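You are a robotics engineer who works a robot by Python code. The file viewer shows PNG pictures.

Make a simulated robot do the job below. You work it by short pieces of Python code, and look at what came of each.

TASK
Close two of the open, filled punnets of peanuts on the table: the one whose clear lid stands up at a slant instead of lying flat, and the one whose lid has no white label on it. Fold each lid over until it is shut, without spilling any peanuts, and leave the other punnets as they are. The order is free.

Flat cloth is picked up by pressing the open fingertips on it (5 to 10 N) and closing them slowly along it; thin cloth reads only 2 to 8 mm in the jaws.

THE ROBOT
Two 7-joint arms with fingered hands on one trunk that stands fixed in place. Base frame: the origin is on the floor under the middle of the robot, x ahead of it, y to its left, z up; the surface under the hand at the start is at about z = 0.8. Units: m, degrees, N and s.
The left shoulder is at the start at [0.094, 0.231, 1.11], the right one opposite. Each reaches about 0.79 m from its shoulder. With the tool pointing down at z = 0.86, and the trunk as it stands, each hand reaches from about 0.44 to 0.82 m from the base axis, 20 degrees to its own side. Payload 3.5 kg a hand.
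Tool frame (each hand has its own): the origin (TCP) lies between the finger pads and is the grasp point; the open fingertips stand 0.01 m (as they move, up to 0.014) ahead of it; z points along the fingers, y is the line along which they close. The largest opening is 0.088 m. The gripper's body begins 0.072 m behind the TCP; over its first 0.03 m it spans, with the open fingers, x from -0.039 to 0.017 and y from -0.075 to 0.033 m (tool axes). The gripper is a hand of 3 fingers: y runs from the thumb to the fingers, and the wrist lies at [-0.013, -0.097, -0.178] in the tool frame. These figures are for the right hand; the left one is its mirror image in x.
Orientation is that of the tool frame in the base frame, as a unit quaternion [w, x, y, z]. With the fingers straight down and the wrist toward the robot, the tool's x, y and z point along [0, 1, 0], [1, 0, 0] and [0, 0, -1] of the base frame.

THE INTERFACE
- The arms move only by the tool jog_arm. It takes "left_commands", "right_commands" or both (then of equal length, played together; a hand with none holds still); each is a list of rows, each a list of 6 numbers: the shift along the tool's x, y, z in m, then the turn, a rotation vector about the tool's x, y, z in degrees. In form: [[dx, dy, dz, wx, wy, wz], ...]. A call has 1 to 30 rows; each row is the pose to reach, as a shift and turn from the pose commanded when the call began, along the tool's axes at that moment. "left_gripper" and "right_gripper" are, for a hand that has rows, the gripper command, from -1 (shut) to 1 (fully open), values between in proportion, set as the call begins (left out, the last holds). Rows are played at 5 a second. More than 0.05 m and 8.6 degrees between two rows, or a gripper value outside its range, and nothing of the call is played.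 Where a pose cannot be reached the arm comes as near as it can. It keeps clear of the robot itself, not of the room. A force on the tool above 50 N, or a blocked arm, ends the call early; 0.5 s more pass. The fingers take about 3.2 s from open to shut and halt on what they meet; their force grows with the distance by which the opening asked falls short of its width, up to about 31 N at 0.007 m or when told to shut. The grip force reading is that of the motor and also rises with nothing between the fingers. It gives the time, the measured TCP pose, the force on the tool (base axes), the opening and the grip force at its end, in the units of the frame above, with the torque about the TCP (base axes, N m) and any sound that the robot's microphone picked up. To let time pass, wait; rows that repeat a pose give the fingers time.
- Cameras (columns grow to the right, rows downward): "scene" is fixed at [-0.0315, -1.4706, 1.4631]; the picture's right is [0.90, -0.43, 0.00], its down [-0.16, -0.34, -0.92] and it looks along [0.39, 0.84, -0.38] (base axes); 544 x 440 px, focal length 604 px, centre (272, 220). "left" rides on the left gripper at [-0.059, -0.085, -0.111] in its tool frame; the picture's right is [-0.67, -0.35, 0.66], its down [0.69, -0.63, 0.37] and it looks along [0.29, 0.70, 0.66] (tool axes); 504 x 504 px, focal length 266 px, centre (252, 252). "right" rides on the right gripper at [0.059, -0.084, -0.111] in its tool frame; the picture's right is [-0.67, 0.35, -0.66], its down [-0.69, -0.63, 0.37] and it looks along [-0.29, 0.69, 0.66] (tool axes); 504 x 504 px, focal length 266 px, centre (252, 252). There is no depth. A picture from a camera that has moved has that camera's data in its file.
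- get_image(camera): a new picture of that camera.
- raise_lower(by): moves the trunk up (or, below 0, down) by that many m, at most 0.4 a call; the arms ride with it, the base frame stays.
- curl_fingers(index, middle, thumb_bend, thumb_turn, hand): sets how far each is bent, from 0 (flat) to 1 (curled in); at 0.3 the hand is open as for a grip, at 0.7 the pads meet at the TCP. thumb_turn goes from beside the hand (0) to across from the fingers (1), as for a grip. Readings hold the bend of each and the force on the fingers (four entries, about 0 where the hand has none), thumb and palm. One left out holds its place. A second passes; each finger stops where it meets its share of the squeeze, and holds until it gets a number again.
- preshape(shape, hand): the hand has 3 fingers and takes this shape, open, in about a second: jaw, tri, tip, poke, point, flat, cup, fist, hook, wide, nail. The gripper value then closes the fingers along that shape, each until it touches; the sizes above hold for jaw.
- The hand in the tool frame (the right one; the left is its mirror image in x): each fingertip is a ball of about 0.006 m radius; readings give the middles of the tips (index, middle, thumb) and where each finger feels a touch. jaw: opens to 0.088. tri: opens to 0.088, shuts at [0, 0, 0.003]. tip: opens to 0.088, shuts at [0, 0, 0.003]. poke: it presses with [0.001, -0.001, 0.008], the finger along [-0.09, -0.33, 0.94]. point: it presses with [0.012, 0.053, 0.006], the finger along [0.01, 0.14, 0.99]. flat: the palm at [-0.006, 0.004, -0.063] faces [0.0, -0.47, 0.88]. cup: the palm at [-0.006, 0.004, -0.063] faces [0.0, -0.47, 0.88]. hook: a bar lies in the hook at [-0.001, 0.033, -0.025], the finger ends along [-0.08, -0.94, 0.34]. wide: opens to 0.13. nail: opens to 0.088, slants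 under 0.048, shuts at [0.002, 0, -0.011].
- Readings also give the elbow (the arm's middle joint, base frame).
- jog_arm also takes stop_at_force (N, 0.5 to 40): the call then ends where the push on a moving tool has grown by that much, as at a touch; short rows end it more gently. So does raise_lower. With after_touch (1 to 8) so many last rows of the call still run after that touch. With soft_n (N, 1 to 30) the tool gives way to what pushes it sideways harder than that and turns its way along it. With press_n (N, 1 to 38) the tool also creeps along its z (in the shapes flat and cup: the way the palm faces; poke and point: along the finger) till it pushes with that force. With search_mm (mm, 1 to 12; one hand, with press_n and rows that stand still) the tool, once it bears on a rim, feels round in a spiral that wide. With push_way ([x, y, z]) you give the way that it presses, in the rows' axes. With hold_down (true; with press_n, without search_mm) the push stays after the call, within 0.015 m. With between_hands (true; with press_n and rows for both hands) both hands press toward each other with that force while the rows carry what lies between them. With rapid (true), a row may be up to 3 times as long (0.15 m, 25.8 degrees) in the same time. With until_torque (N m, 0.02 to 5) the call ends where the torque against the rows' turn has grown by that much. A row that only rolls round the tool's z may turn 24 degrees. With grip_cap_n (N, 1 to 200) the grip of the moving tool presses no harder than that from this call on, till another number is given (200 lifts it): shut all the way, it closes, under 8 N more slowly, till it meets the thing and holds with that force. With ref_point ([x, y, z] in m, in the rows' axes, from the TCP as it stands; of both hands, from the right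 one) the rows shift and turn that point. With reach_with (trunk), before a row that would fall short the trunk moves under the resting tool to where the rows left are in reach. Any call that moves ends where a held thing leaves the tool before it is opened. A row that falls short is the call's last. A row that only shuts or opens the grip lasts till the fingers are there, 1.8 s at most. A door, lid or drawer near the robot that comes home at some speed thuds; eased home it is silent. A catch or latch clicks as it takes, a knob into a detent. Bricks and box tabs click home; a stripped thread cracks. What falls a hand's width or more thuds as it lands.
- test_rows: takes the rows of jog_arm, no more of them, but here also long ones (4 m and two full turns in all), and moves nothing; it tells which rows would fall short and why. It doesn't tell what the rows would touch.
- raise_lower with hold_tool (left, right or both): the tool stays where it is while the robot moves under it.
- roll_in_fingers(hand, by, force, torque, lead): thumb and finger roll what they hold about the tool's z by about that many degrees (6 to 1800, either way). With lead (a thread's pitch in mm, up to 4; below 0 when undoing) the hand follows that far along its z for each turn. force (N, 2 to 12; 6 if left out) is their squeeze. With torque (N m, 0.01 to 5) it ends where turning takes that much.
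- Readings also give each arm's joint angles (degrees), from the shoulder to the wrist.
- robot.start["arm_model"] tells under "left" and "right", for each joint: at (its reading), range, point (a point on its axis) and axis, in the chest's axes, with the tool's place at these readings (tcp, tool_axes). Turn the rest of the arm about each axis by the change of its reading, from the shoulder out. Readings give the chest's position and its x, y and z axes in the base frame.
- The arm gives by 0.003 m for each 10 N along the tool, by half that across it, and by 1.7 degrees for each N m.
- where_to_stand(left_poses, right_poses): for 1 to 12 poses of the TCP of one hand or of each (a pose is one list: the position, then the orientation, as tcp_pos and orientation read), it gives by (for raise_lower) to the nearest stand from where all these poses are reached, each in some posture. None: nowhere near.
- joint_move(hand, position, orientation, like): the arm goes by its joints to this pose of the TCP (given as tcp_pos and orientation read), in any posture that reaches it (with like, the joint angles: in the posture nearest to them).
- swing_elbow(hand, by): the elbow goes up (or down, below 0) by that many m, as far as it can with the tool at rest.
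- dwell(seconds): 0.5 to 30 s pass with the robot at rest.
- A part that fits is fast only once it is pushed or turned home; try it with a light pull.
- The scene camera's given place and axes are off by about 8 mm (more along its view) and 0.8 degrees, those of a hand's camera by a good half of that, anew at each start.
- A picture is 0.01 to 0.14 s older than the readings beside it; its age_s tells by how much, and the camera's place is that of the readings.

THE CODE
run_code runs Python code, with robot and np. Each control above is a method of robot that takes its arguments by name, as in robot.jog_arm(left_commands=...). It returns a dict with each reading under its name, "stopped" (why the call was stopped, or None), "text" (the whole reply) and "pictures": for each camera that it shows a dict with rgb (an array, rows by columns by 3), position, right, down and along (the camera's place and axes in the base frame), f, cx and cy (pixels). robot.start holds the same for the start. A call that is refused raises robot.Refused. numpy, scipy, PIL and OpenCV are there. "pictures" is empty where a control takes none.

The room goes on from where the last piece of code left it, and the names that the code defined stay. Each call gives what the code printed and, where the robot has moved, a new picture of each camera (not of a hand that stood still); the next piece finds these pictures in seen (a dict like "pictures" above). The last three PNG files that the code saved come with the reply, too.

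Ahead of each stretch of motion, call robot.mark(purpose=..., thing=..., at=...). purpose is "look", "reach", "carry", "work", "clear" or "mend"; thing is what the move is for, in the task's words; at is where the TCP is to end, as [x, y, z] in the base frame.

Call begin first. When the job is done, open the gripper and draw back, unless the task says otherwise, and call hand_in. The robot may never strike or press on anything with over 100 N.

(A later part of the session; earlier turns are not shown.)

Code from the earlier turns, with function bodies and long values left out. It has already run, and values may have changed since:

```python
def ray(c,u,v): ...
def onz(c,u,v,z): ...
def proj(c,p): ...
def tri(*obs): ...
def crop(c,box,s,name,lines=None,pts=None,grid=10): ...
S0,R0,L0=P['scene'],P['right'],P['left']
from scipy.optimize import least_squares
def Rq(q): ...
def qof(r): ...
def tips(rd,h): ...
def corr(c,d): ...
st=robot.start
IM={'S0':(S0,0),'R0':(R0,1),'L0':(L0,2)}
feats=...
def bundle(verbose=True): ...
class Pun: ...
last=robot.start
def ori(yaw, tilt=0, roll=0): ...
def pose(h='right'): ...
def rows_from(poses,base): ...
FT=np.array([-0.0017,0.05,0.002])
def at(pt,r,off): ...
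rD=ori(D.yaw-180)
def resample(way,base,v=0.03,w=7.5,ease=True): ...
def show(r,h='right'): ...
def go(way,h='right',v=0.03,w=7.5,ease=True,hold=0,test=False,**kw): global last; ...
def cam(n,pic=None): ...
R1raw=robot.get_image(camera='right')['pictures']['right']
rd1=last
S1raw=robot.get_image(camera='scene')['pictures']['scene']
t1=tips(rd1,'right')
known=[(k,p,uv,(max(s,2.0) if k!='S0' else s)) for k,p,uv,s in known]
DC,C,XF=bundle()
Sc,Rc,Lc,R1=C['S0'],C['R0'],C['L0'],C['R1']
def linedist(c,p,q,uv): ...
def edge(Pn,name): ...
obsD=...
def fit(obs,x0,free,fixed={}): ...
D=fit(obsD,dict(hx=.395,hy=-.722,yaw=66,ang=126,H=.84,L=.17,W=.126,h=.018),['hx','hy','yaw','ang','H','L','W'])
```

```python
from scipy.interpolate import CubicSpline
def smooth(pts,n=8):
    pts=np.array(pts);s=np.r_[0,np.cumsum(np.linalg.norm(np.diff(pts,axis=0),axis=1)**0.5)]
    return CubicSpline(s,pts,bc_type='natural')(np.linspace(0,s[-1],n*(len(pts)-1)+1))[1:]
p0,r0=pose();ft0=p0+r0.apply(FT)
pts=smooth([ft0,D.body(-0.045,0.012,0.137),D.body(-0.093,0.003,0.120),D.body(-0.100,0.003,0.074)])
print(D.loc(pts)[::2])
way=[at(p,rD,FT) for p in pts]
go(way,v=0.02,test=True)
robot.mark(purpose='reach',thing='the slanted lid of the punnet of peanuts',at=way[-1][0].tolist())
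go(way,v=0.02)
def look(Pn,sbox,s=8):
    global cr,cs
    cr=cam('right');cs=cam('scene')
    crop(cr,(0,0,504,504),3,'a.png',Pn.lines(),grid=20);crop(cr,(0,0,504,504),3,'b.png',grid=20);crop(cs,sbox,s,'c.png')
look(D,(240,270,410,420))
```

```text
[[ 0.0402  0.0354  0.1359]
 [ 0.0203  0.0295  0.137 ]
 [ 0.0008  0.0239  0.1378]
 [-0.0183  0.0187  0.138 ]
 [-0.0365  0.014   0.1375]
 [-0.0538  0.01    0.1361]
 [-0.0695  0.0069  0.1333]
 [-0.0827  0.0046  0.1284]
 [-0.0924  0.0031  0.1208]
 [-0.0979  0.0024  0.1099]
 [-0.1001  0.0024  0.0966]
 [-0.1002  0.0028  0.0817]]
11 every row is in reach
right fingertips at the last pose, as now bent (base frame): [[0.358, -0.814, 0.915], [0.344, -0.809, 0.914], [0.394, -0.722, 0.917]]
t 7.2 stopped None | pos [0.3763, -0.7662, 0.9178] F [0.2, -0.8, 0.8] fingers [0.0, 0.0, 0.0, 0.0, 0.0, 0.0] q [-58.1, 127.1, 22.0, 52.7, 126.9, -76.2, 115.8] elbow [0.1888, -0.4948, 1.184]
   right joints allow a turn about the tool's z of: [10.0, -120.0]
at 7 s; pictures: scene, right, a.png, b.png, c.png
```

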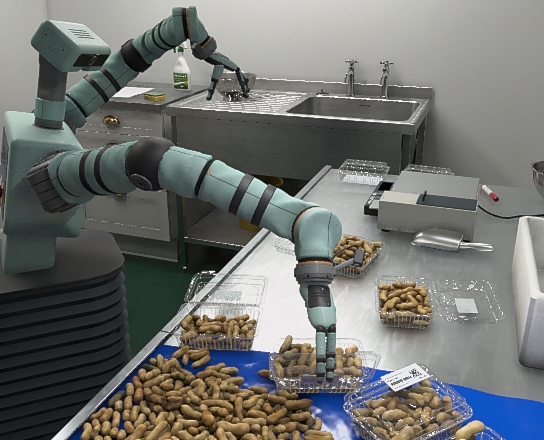

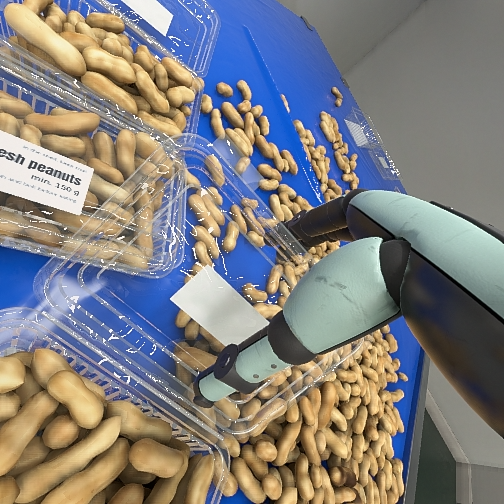

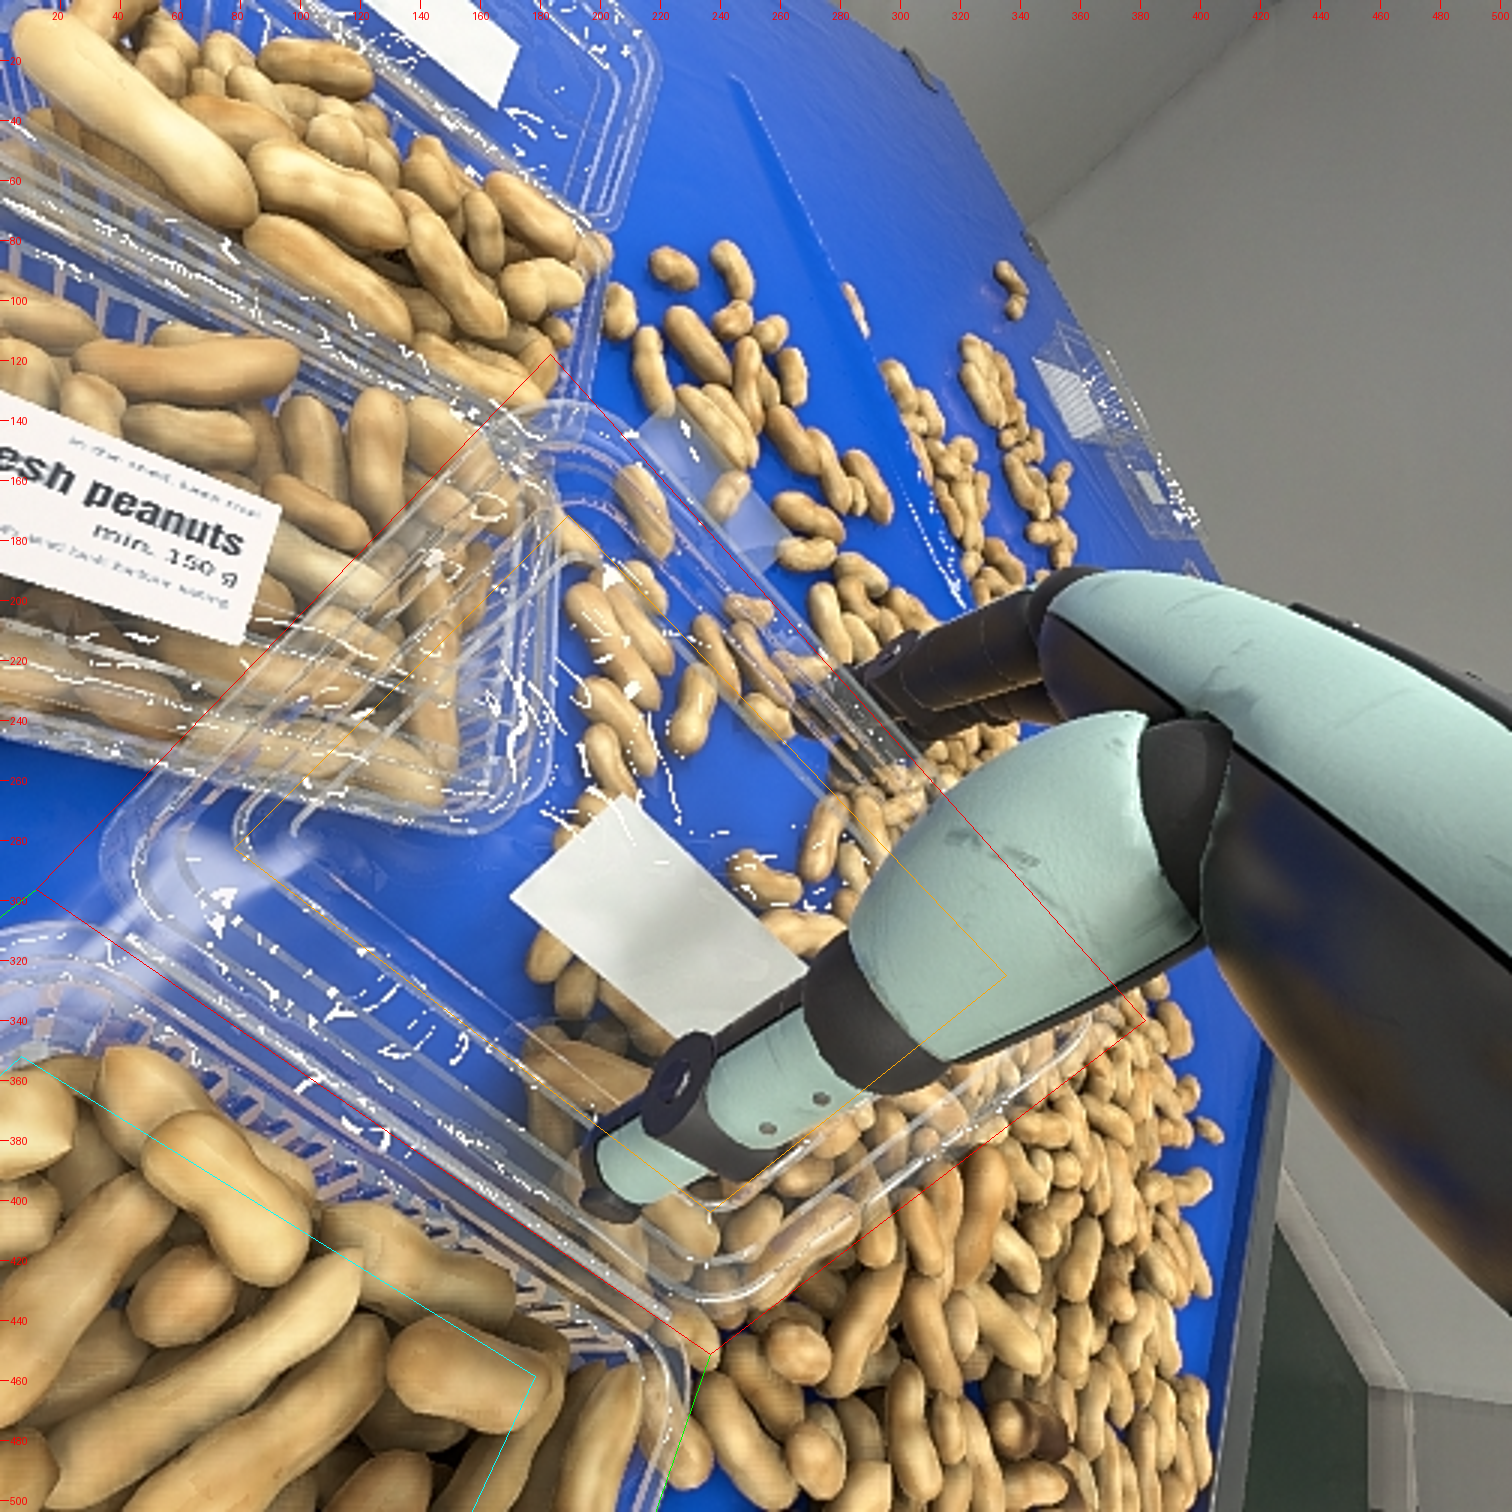

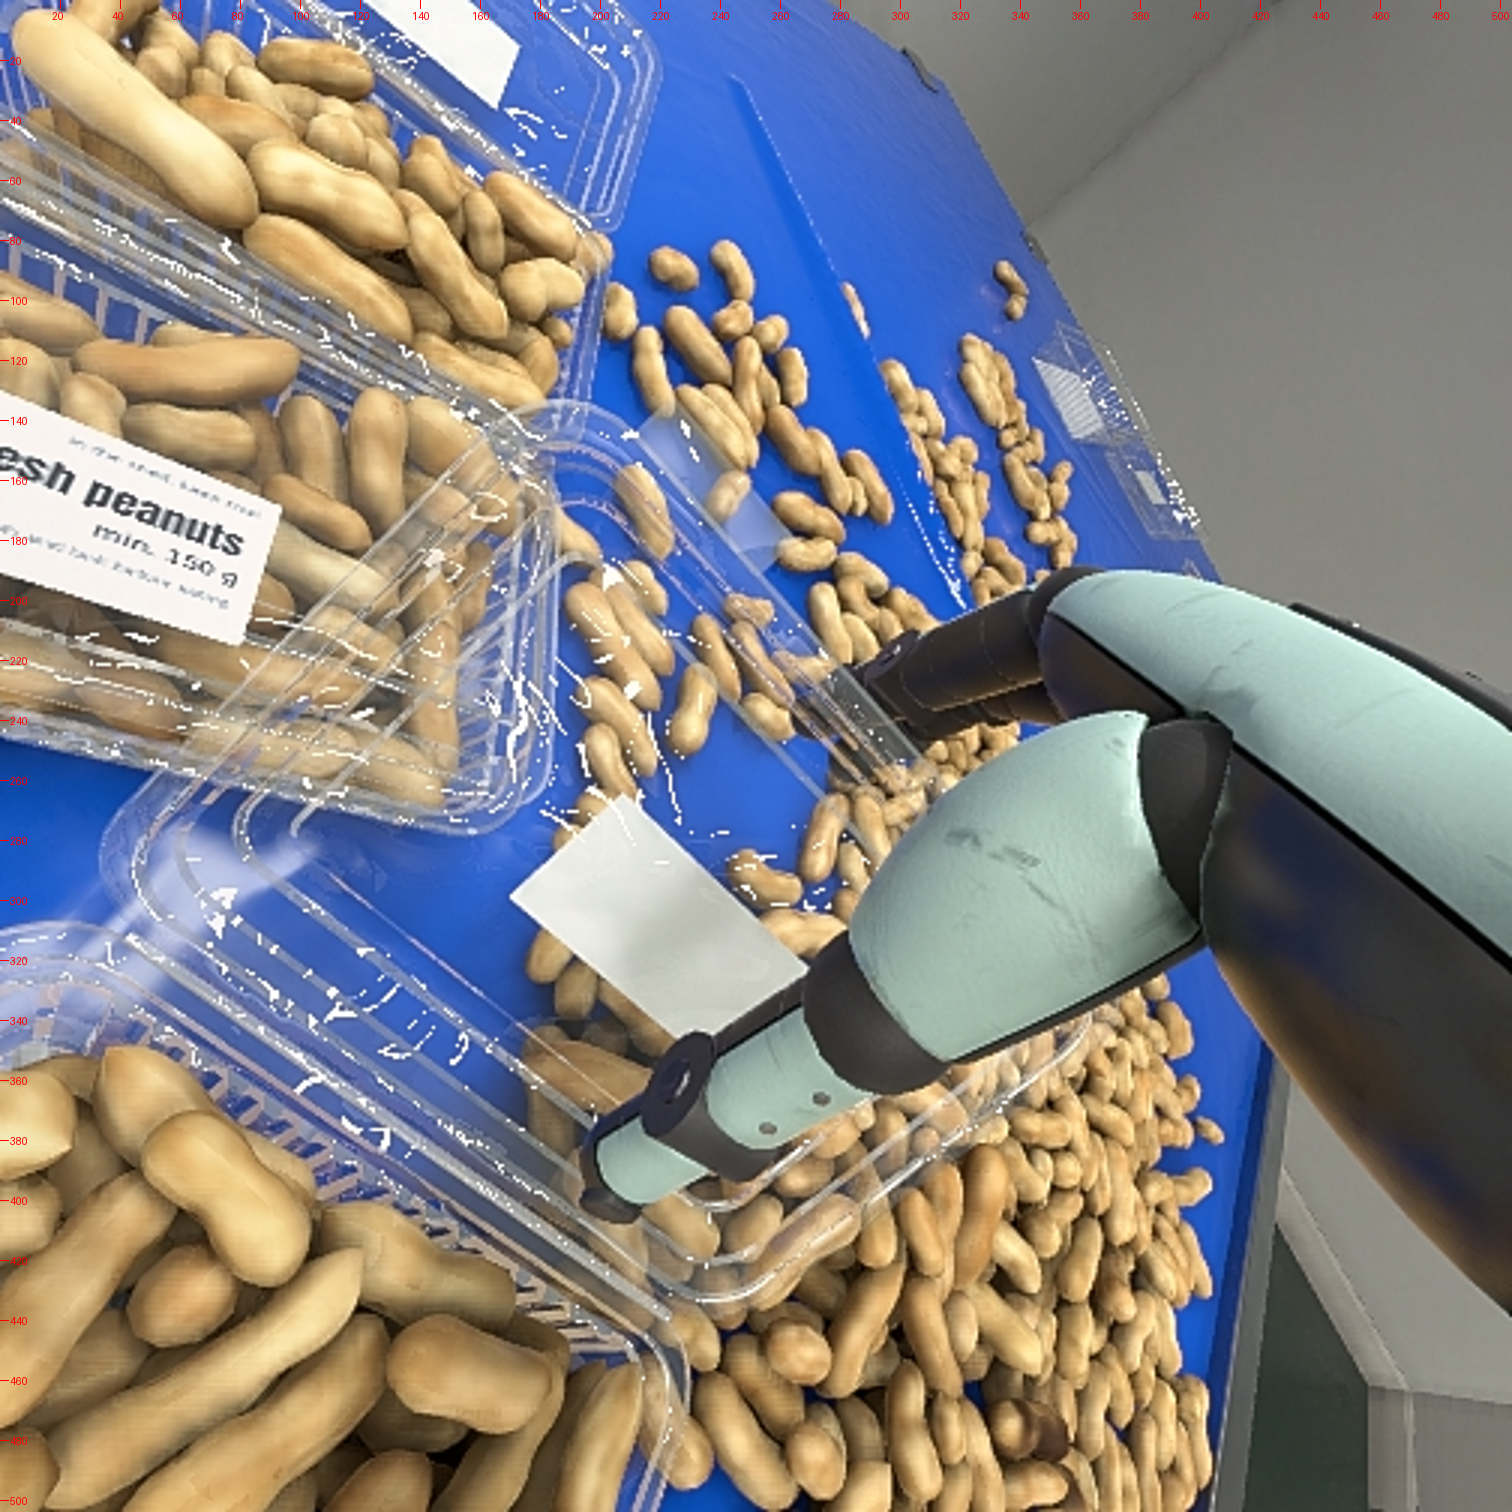

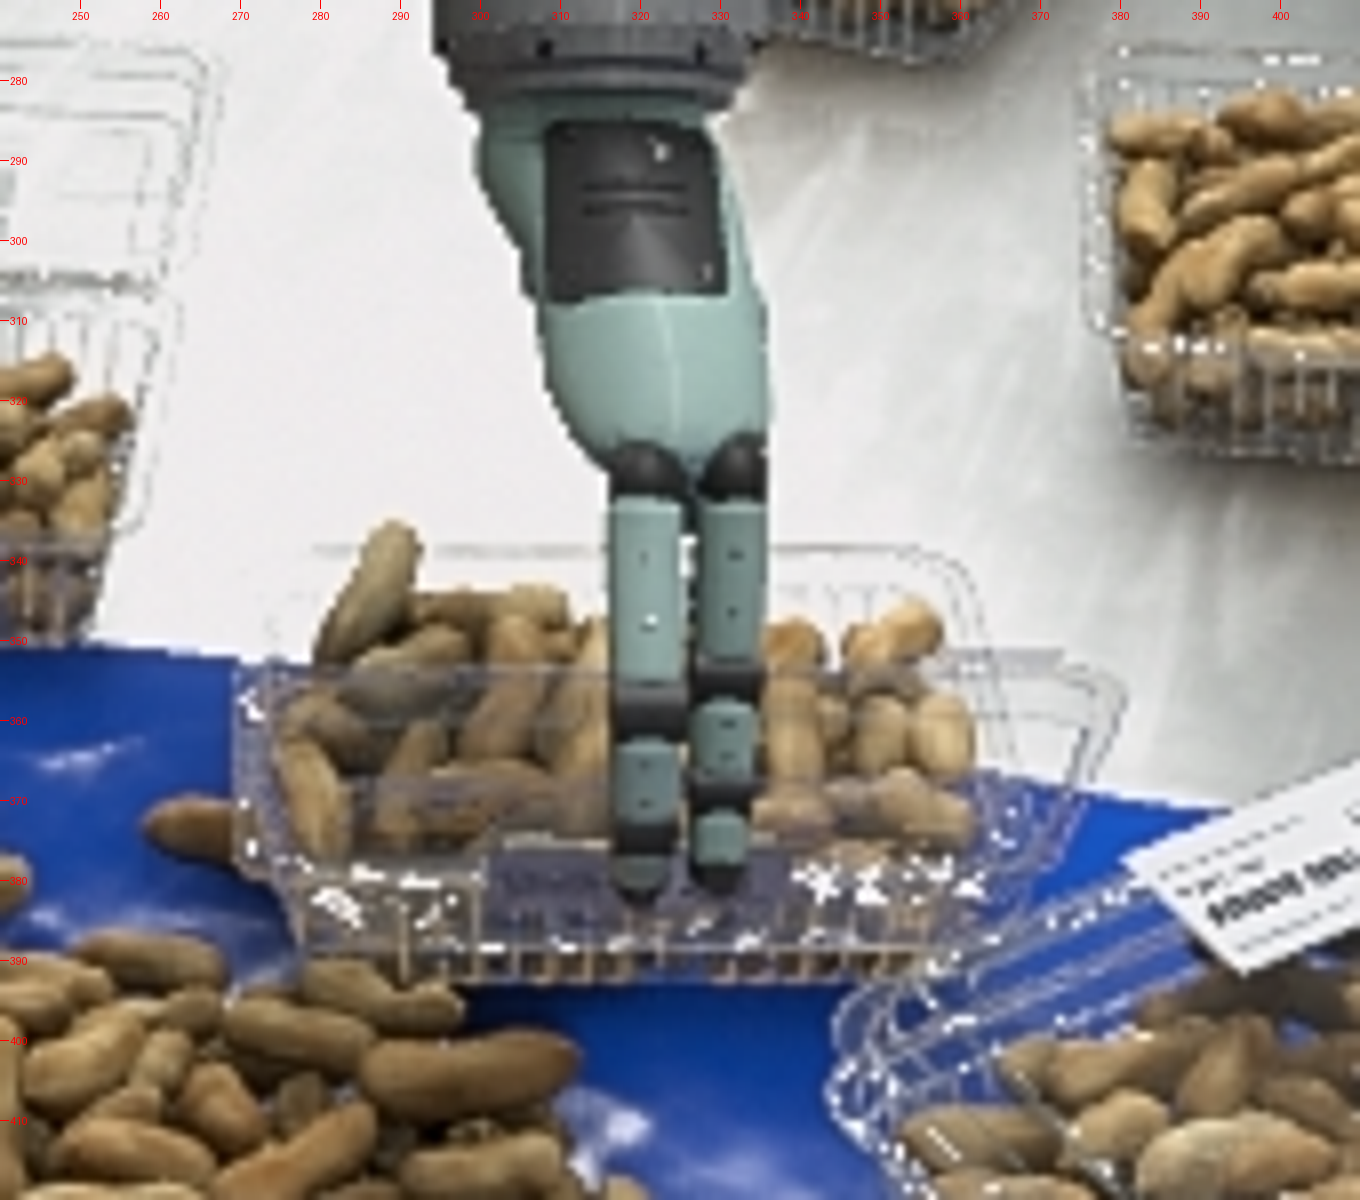

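```python
way=[at(D.lid(0.096,0.003,0.025,a),rD,FT) for a in np.arange(120,59,-5)]
go(way,v=0.011,test=True)
robot.mark(purpose='work',thing='the slanted lid of the punnet of peanuts',at=way[-1][0].tolist())
go(way,v=0.011)
D.ang=60
look(D,(240,270,410,420))
```

```text
13 every row is in reach
right fingertips at the last pose, as now bent (base frame): [[0.406, -0.701, 0.937], [0.393, -0.696, 0.936], [0.442, -0.609, 0.938]]
t 10.2 stopped None | pos [0.4216, -0.6538, 0.9389] F [-0.2, -0.3, -0.2] fingers [0.1, 0.1, 0.1, 0.0, 0.0, 0.0] q [-37.4, 130.1, 16.4, 74.9, 124.2, -90.7, 140.3] elbow [0.1897, -0.4759, 1.2252]
   right joints allow a turn about the tool's z of: [30.0, -170.0]
at 10 s; pictures: scene, right, a.png, b.png, c.png
```

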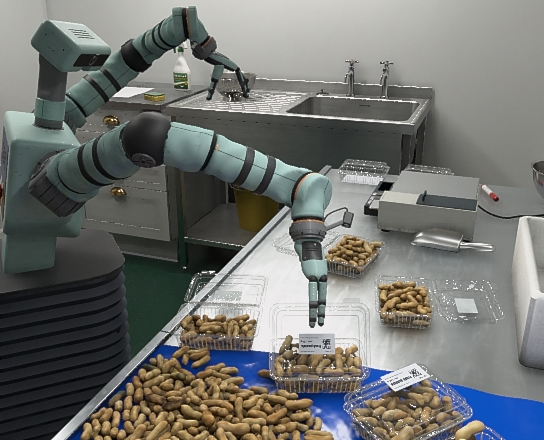

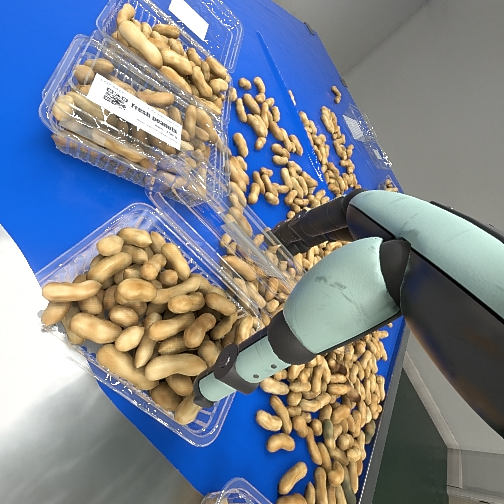

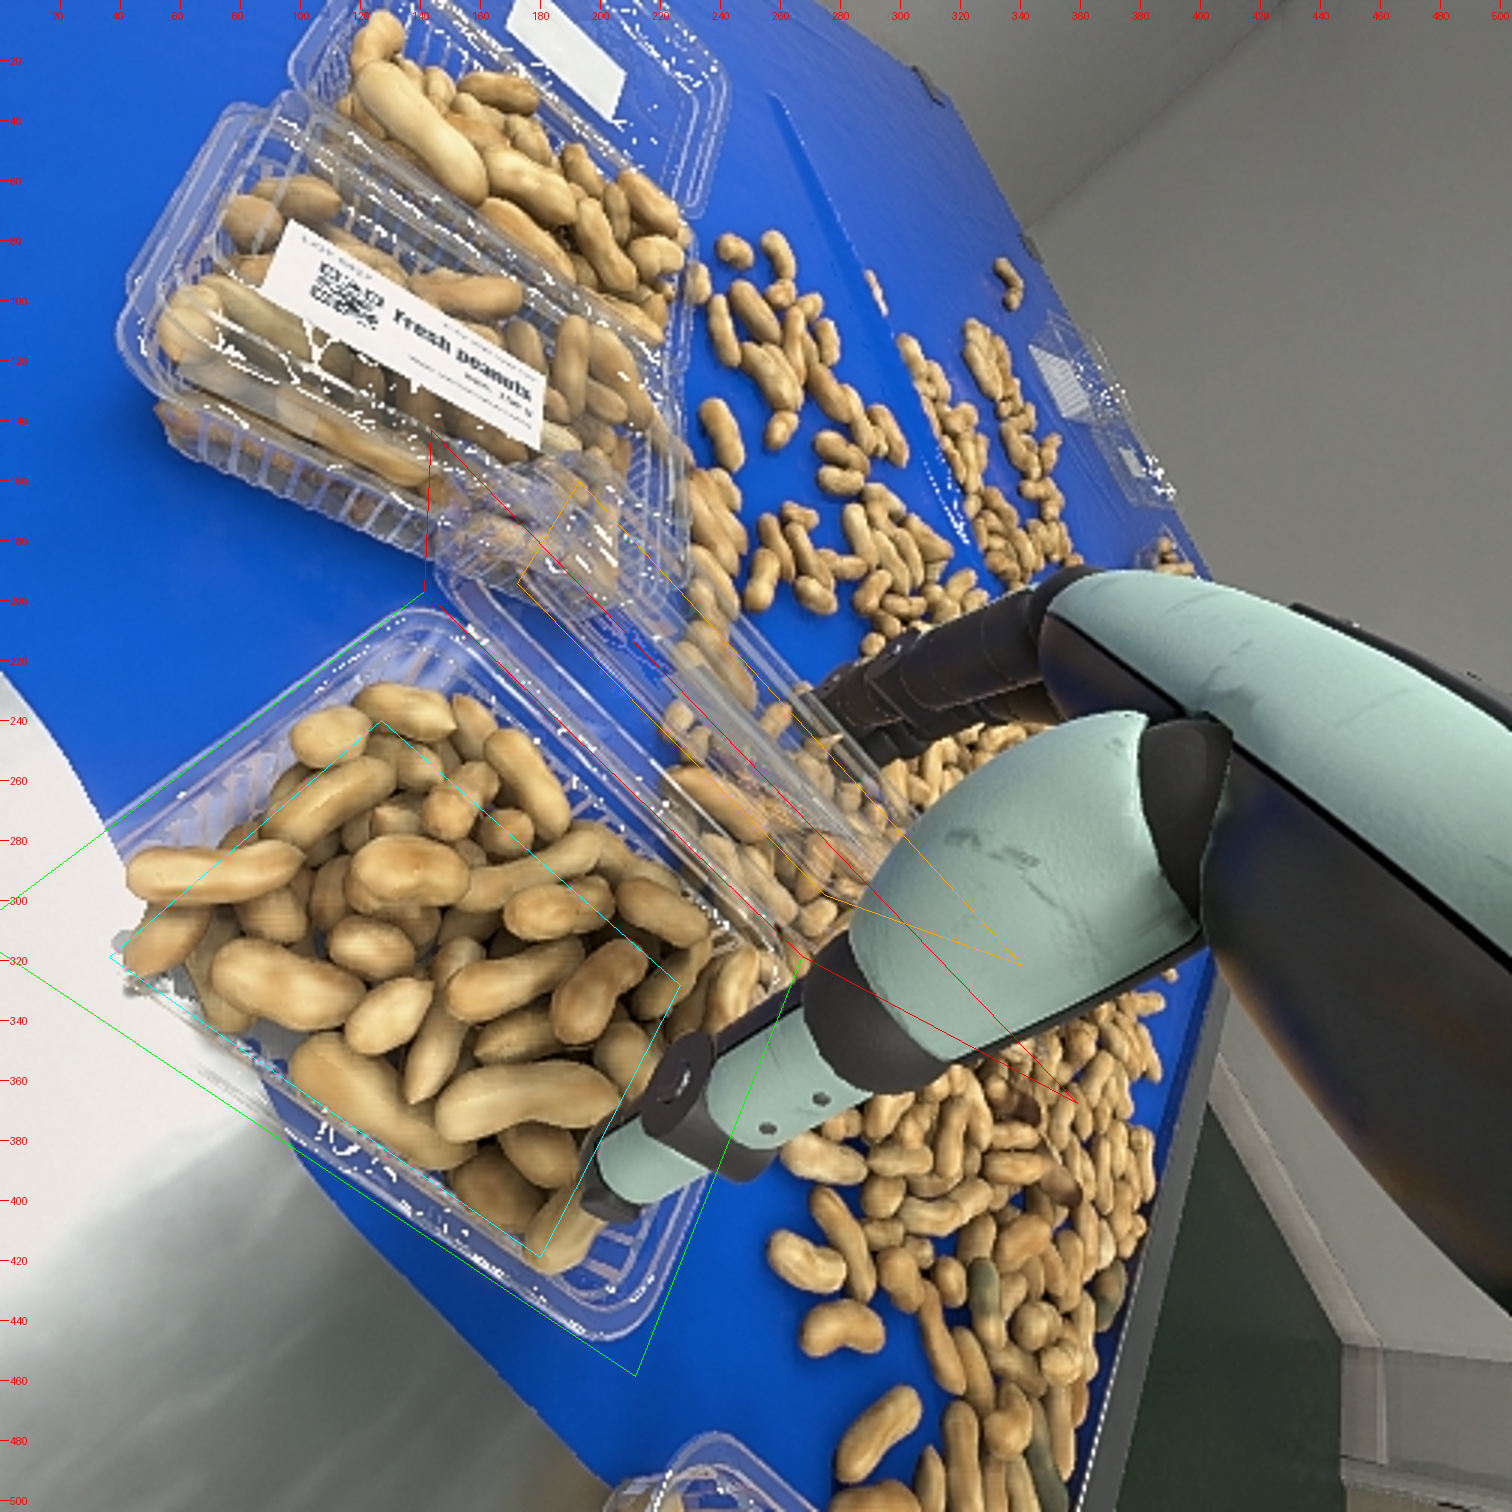

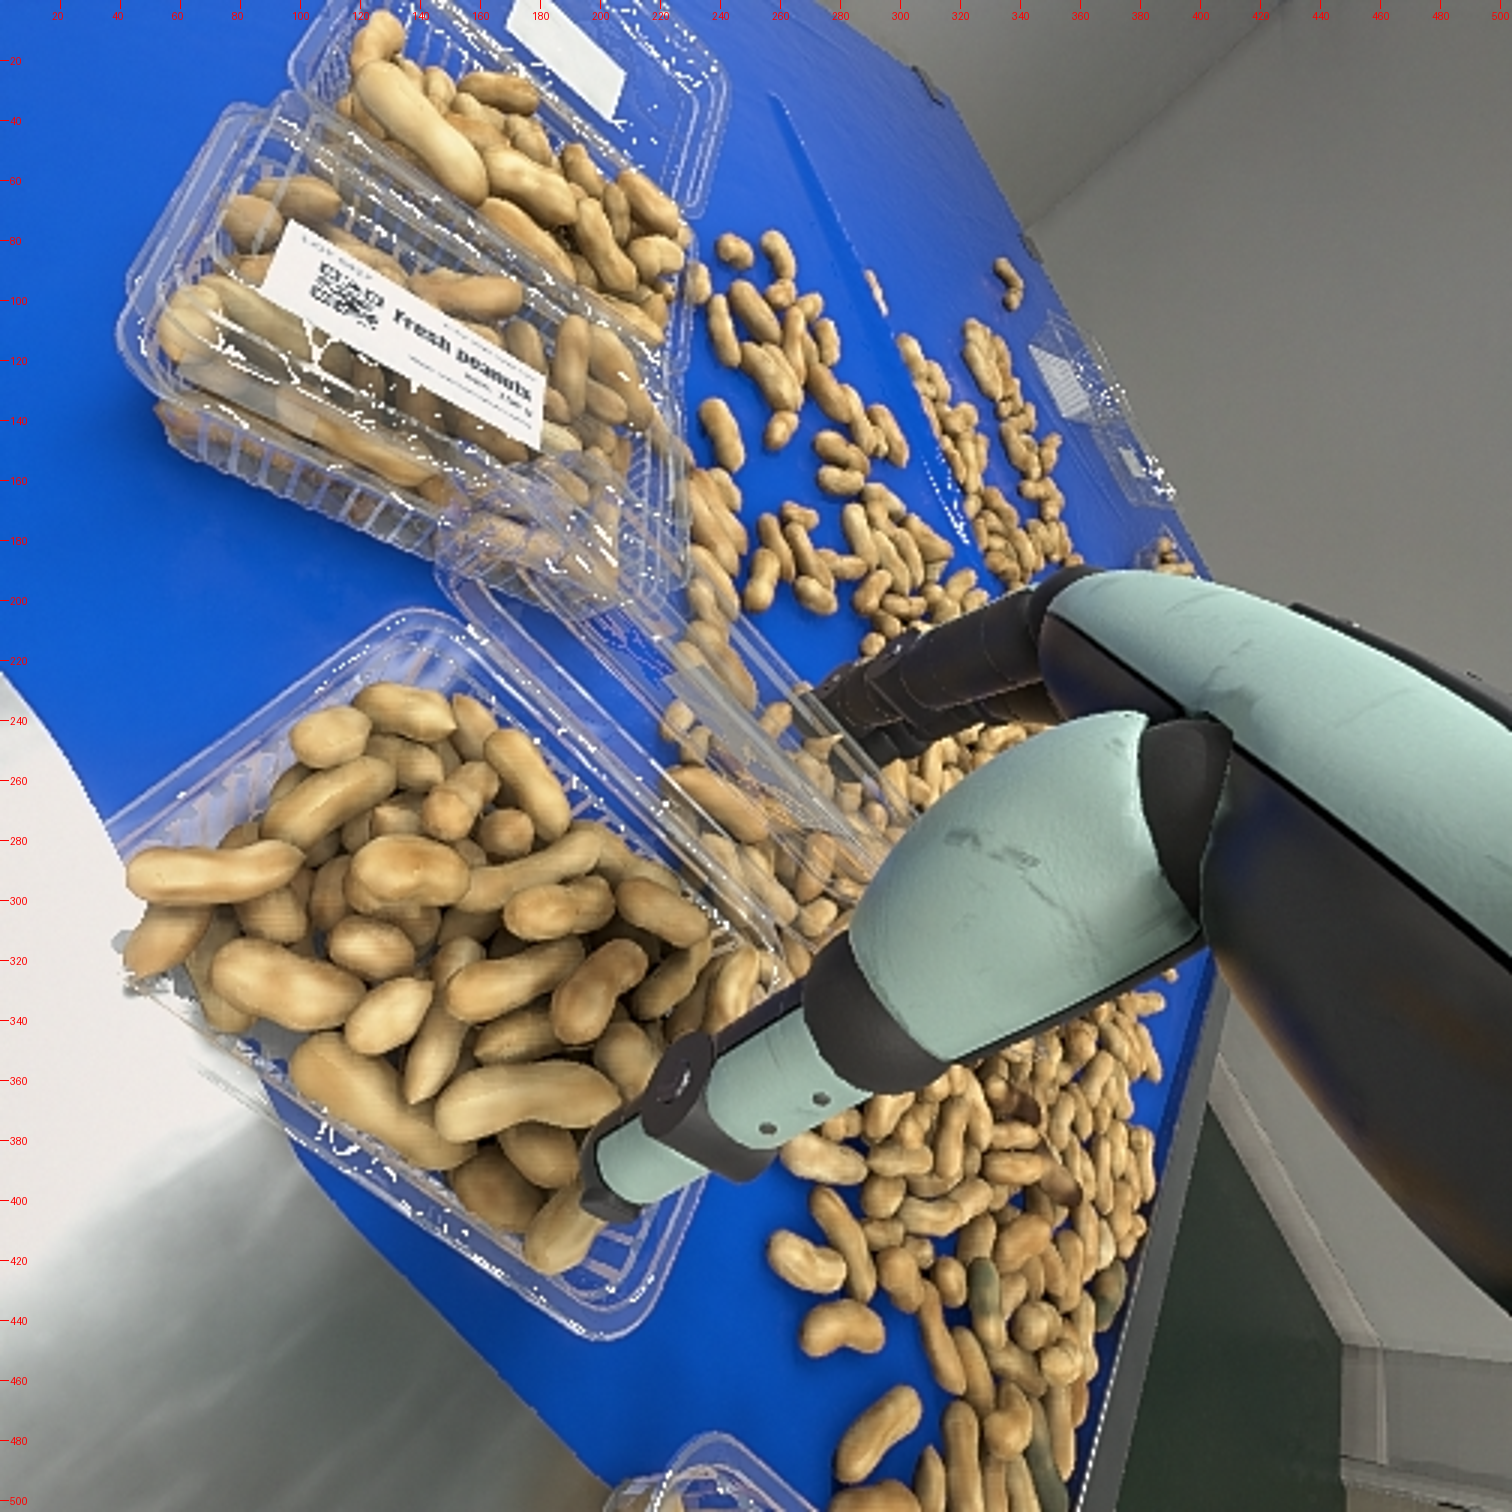

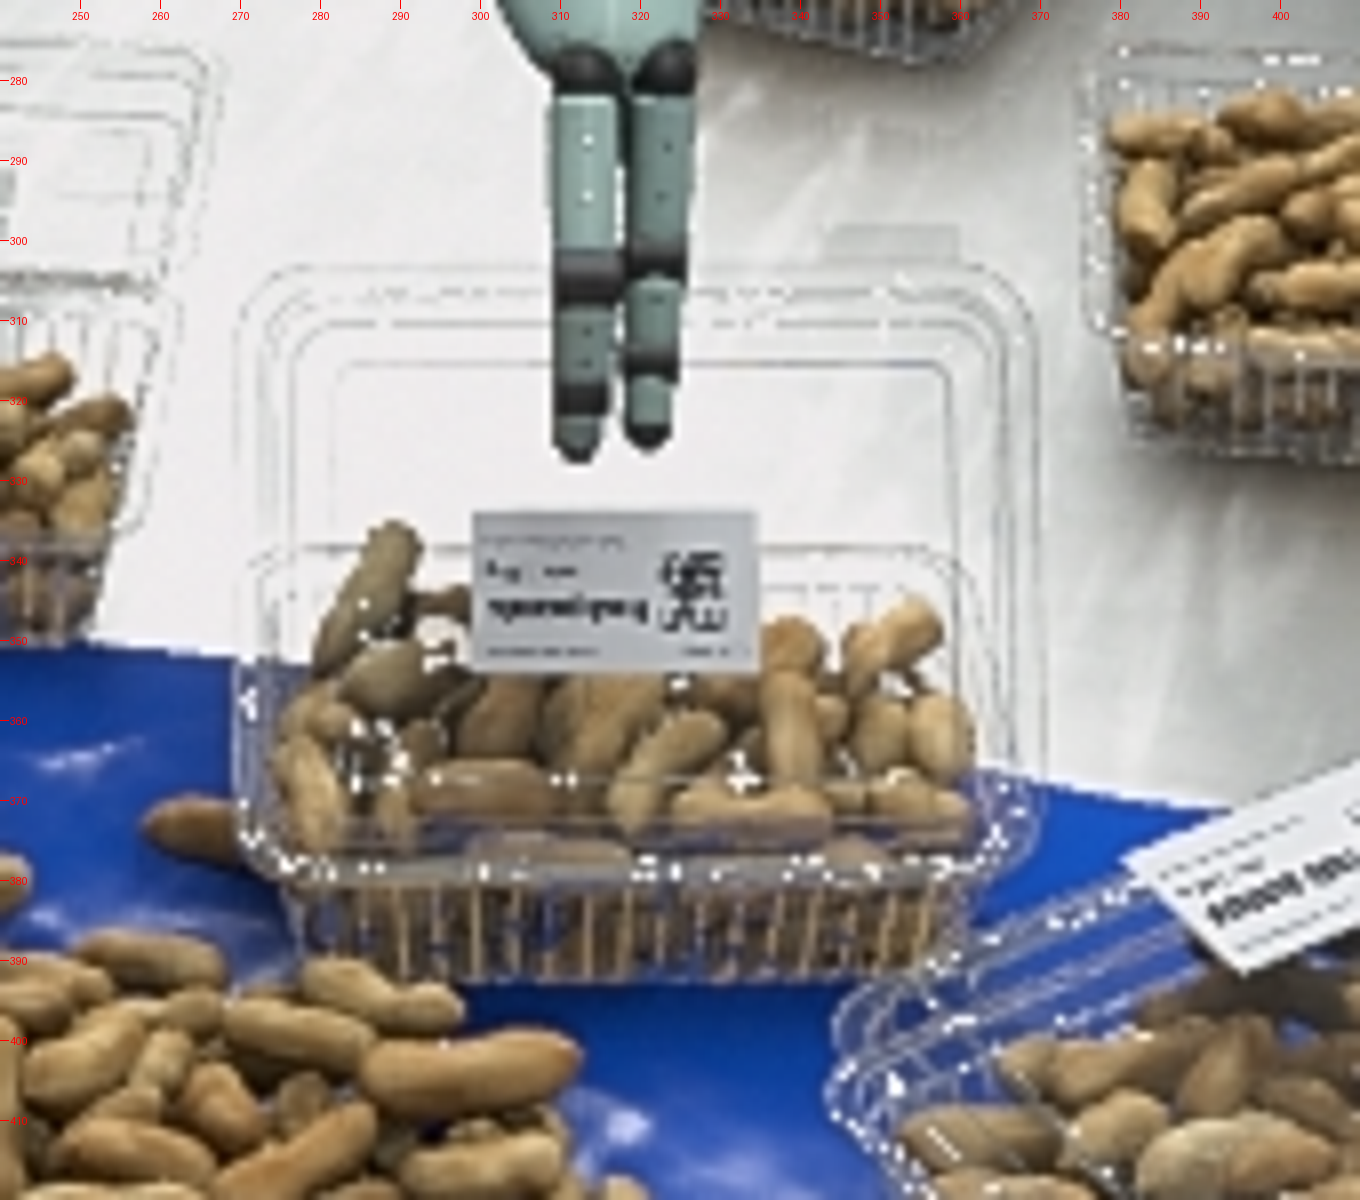

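```python
way=[at(D.lid(0.097,0.003,0.025,a),rD,FT) for a in np.arange(55,4,-5)]
robot.mark(purpose='work',thing='the slanted lid of the punnet of peanuts',at=way[-1][0].tolist())
go(way,v=0.011)
D.ang=5
print(D.loc(tips(last,'right')))
look(D,(240,270,410,420))
```

```text
t 13.1 stopped None | pos [0.4523, -0.5924, 0.8757] F [-0.3, 0.3, -0.3] fingers [0.1, 0.0, 0.0, 0.1, 0.1, 0.0] q [-51.7, 140.8, 22.1, 77.6, 126.4, -82.1, 149.6] elbow [0.2432, -0.4448, 1.2119]
   right joints allow a turn about the tool's z of: [20.0, -210.0]
[[ 0.0929 -0.0033  0.0322]
 [ 0.0928  0.0105  0.0313]
 [ 0.1932  0.0014  0.0326]]
at 13 s; pictures: scene, right, a.png, b.png, c.png
```

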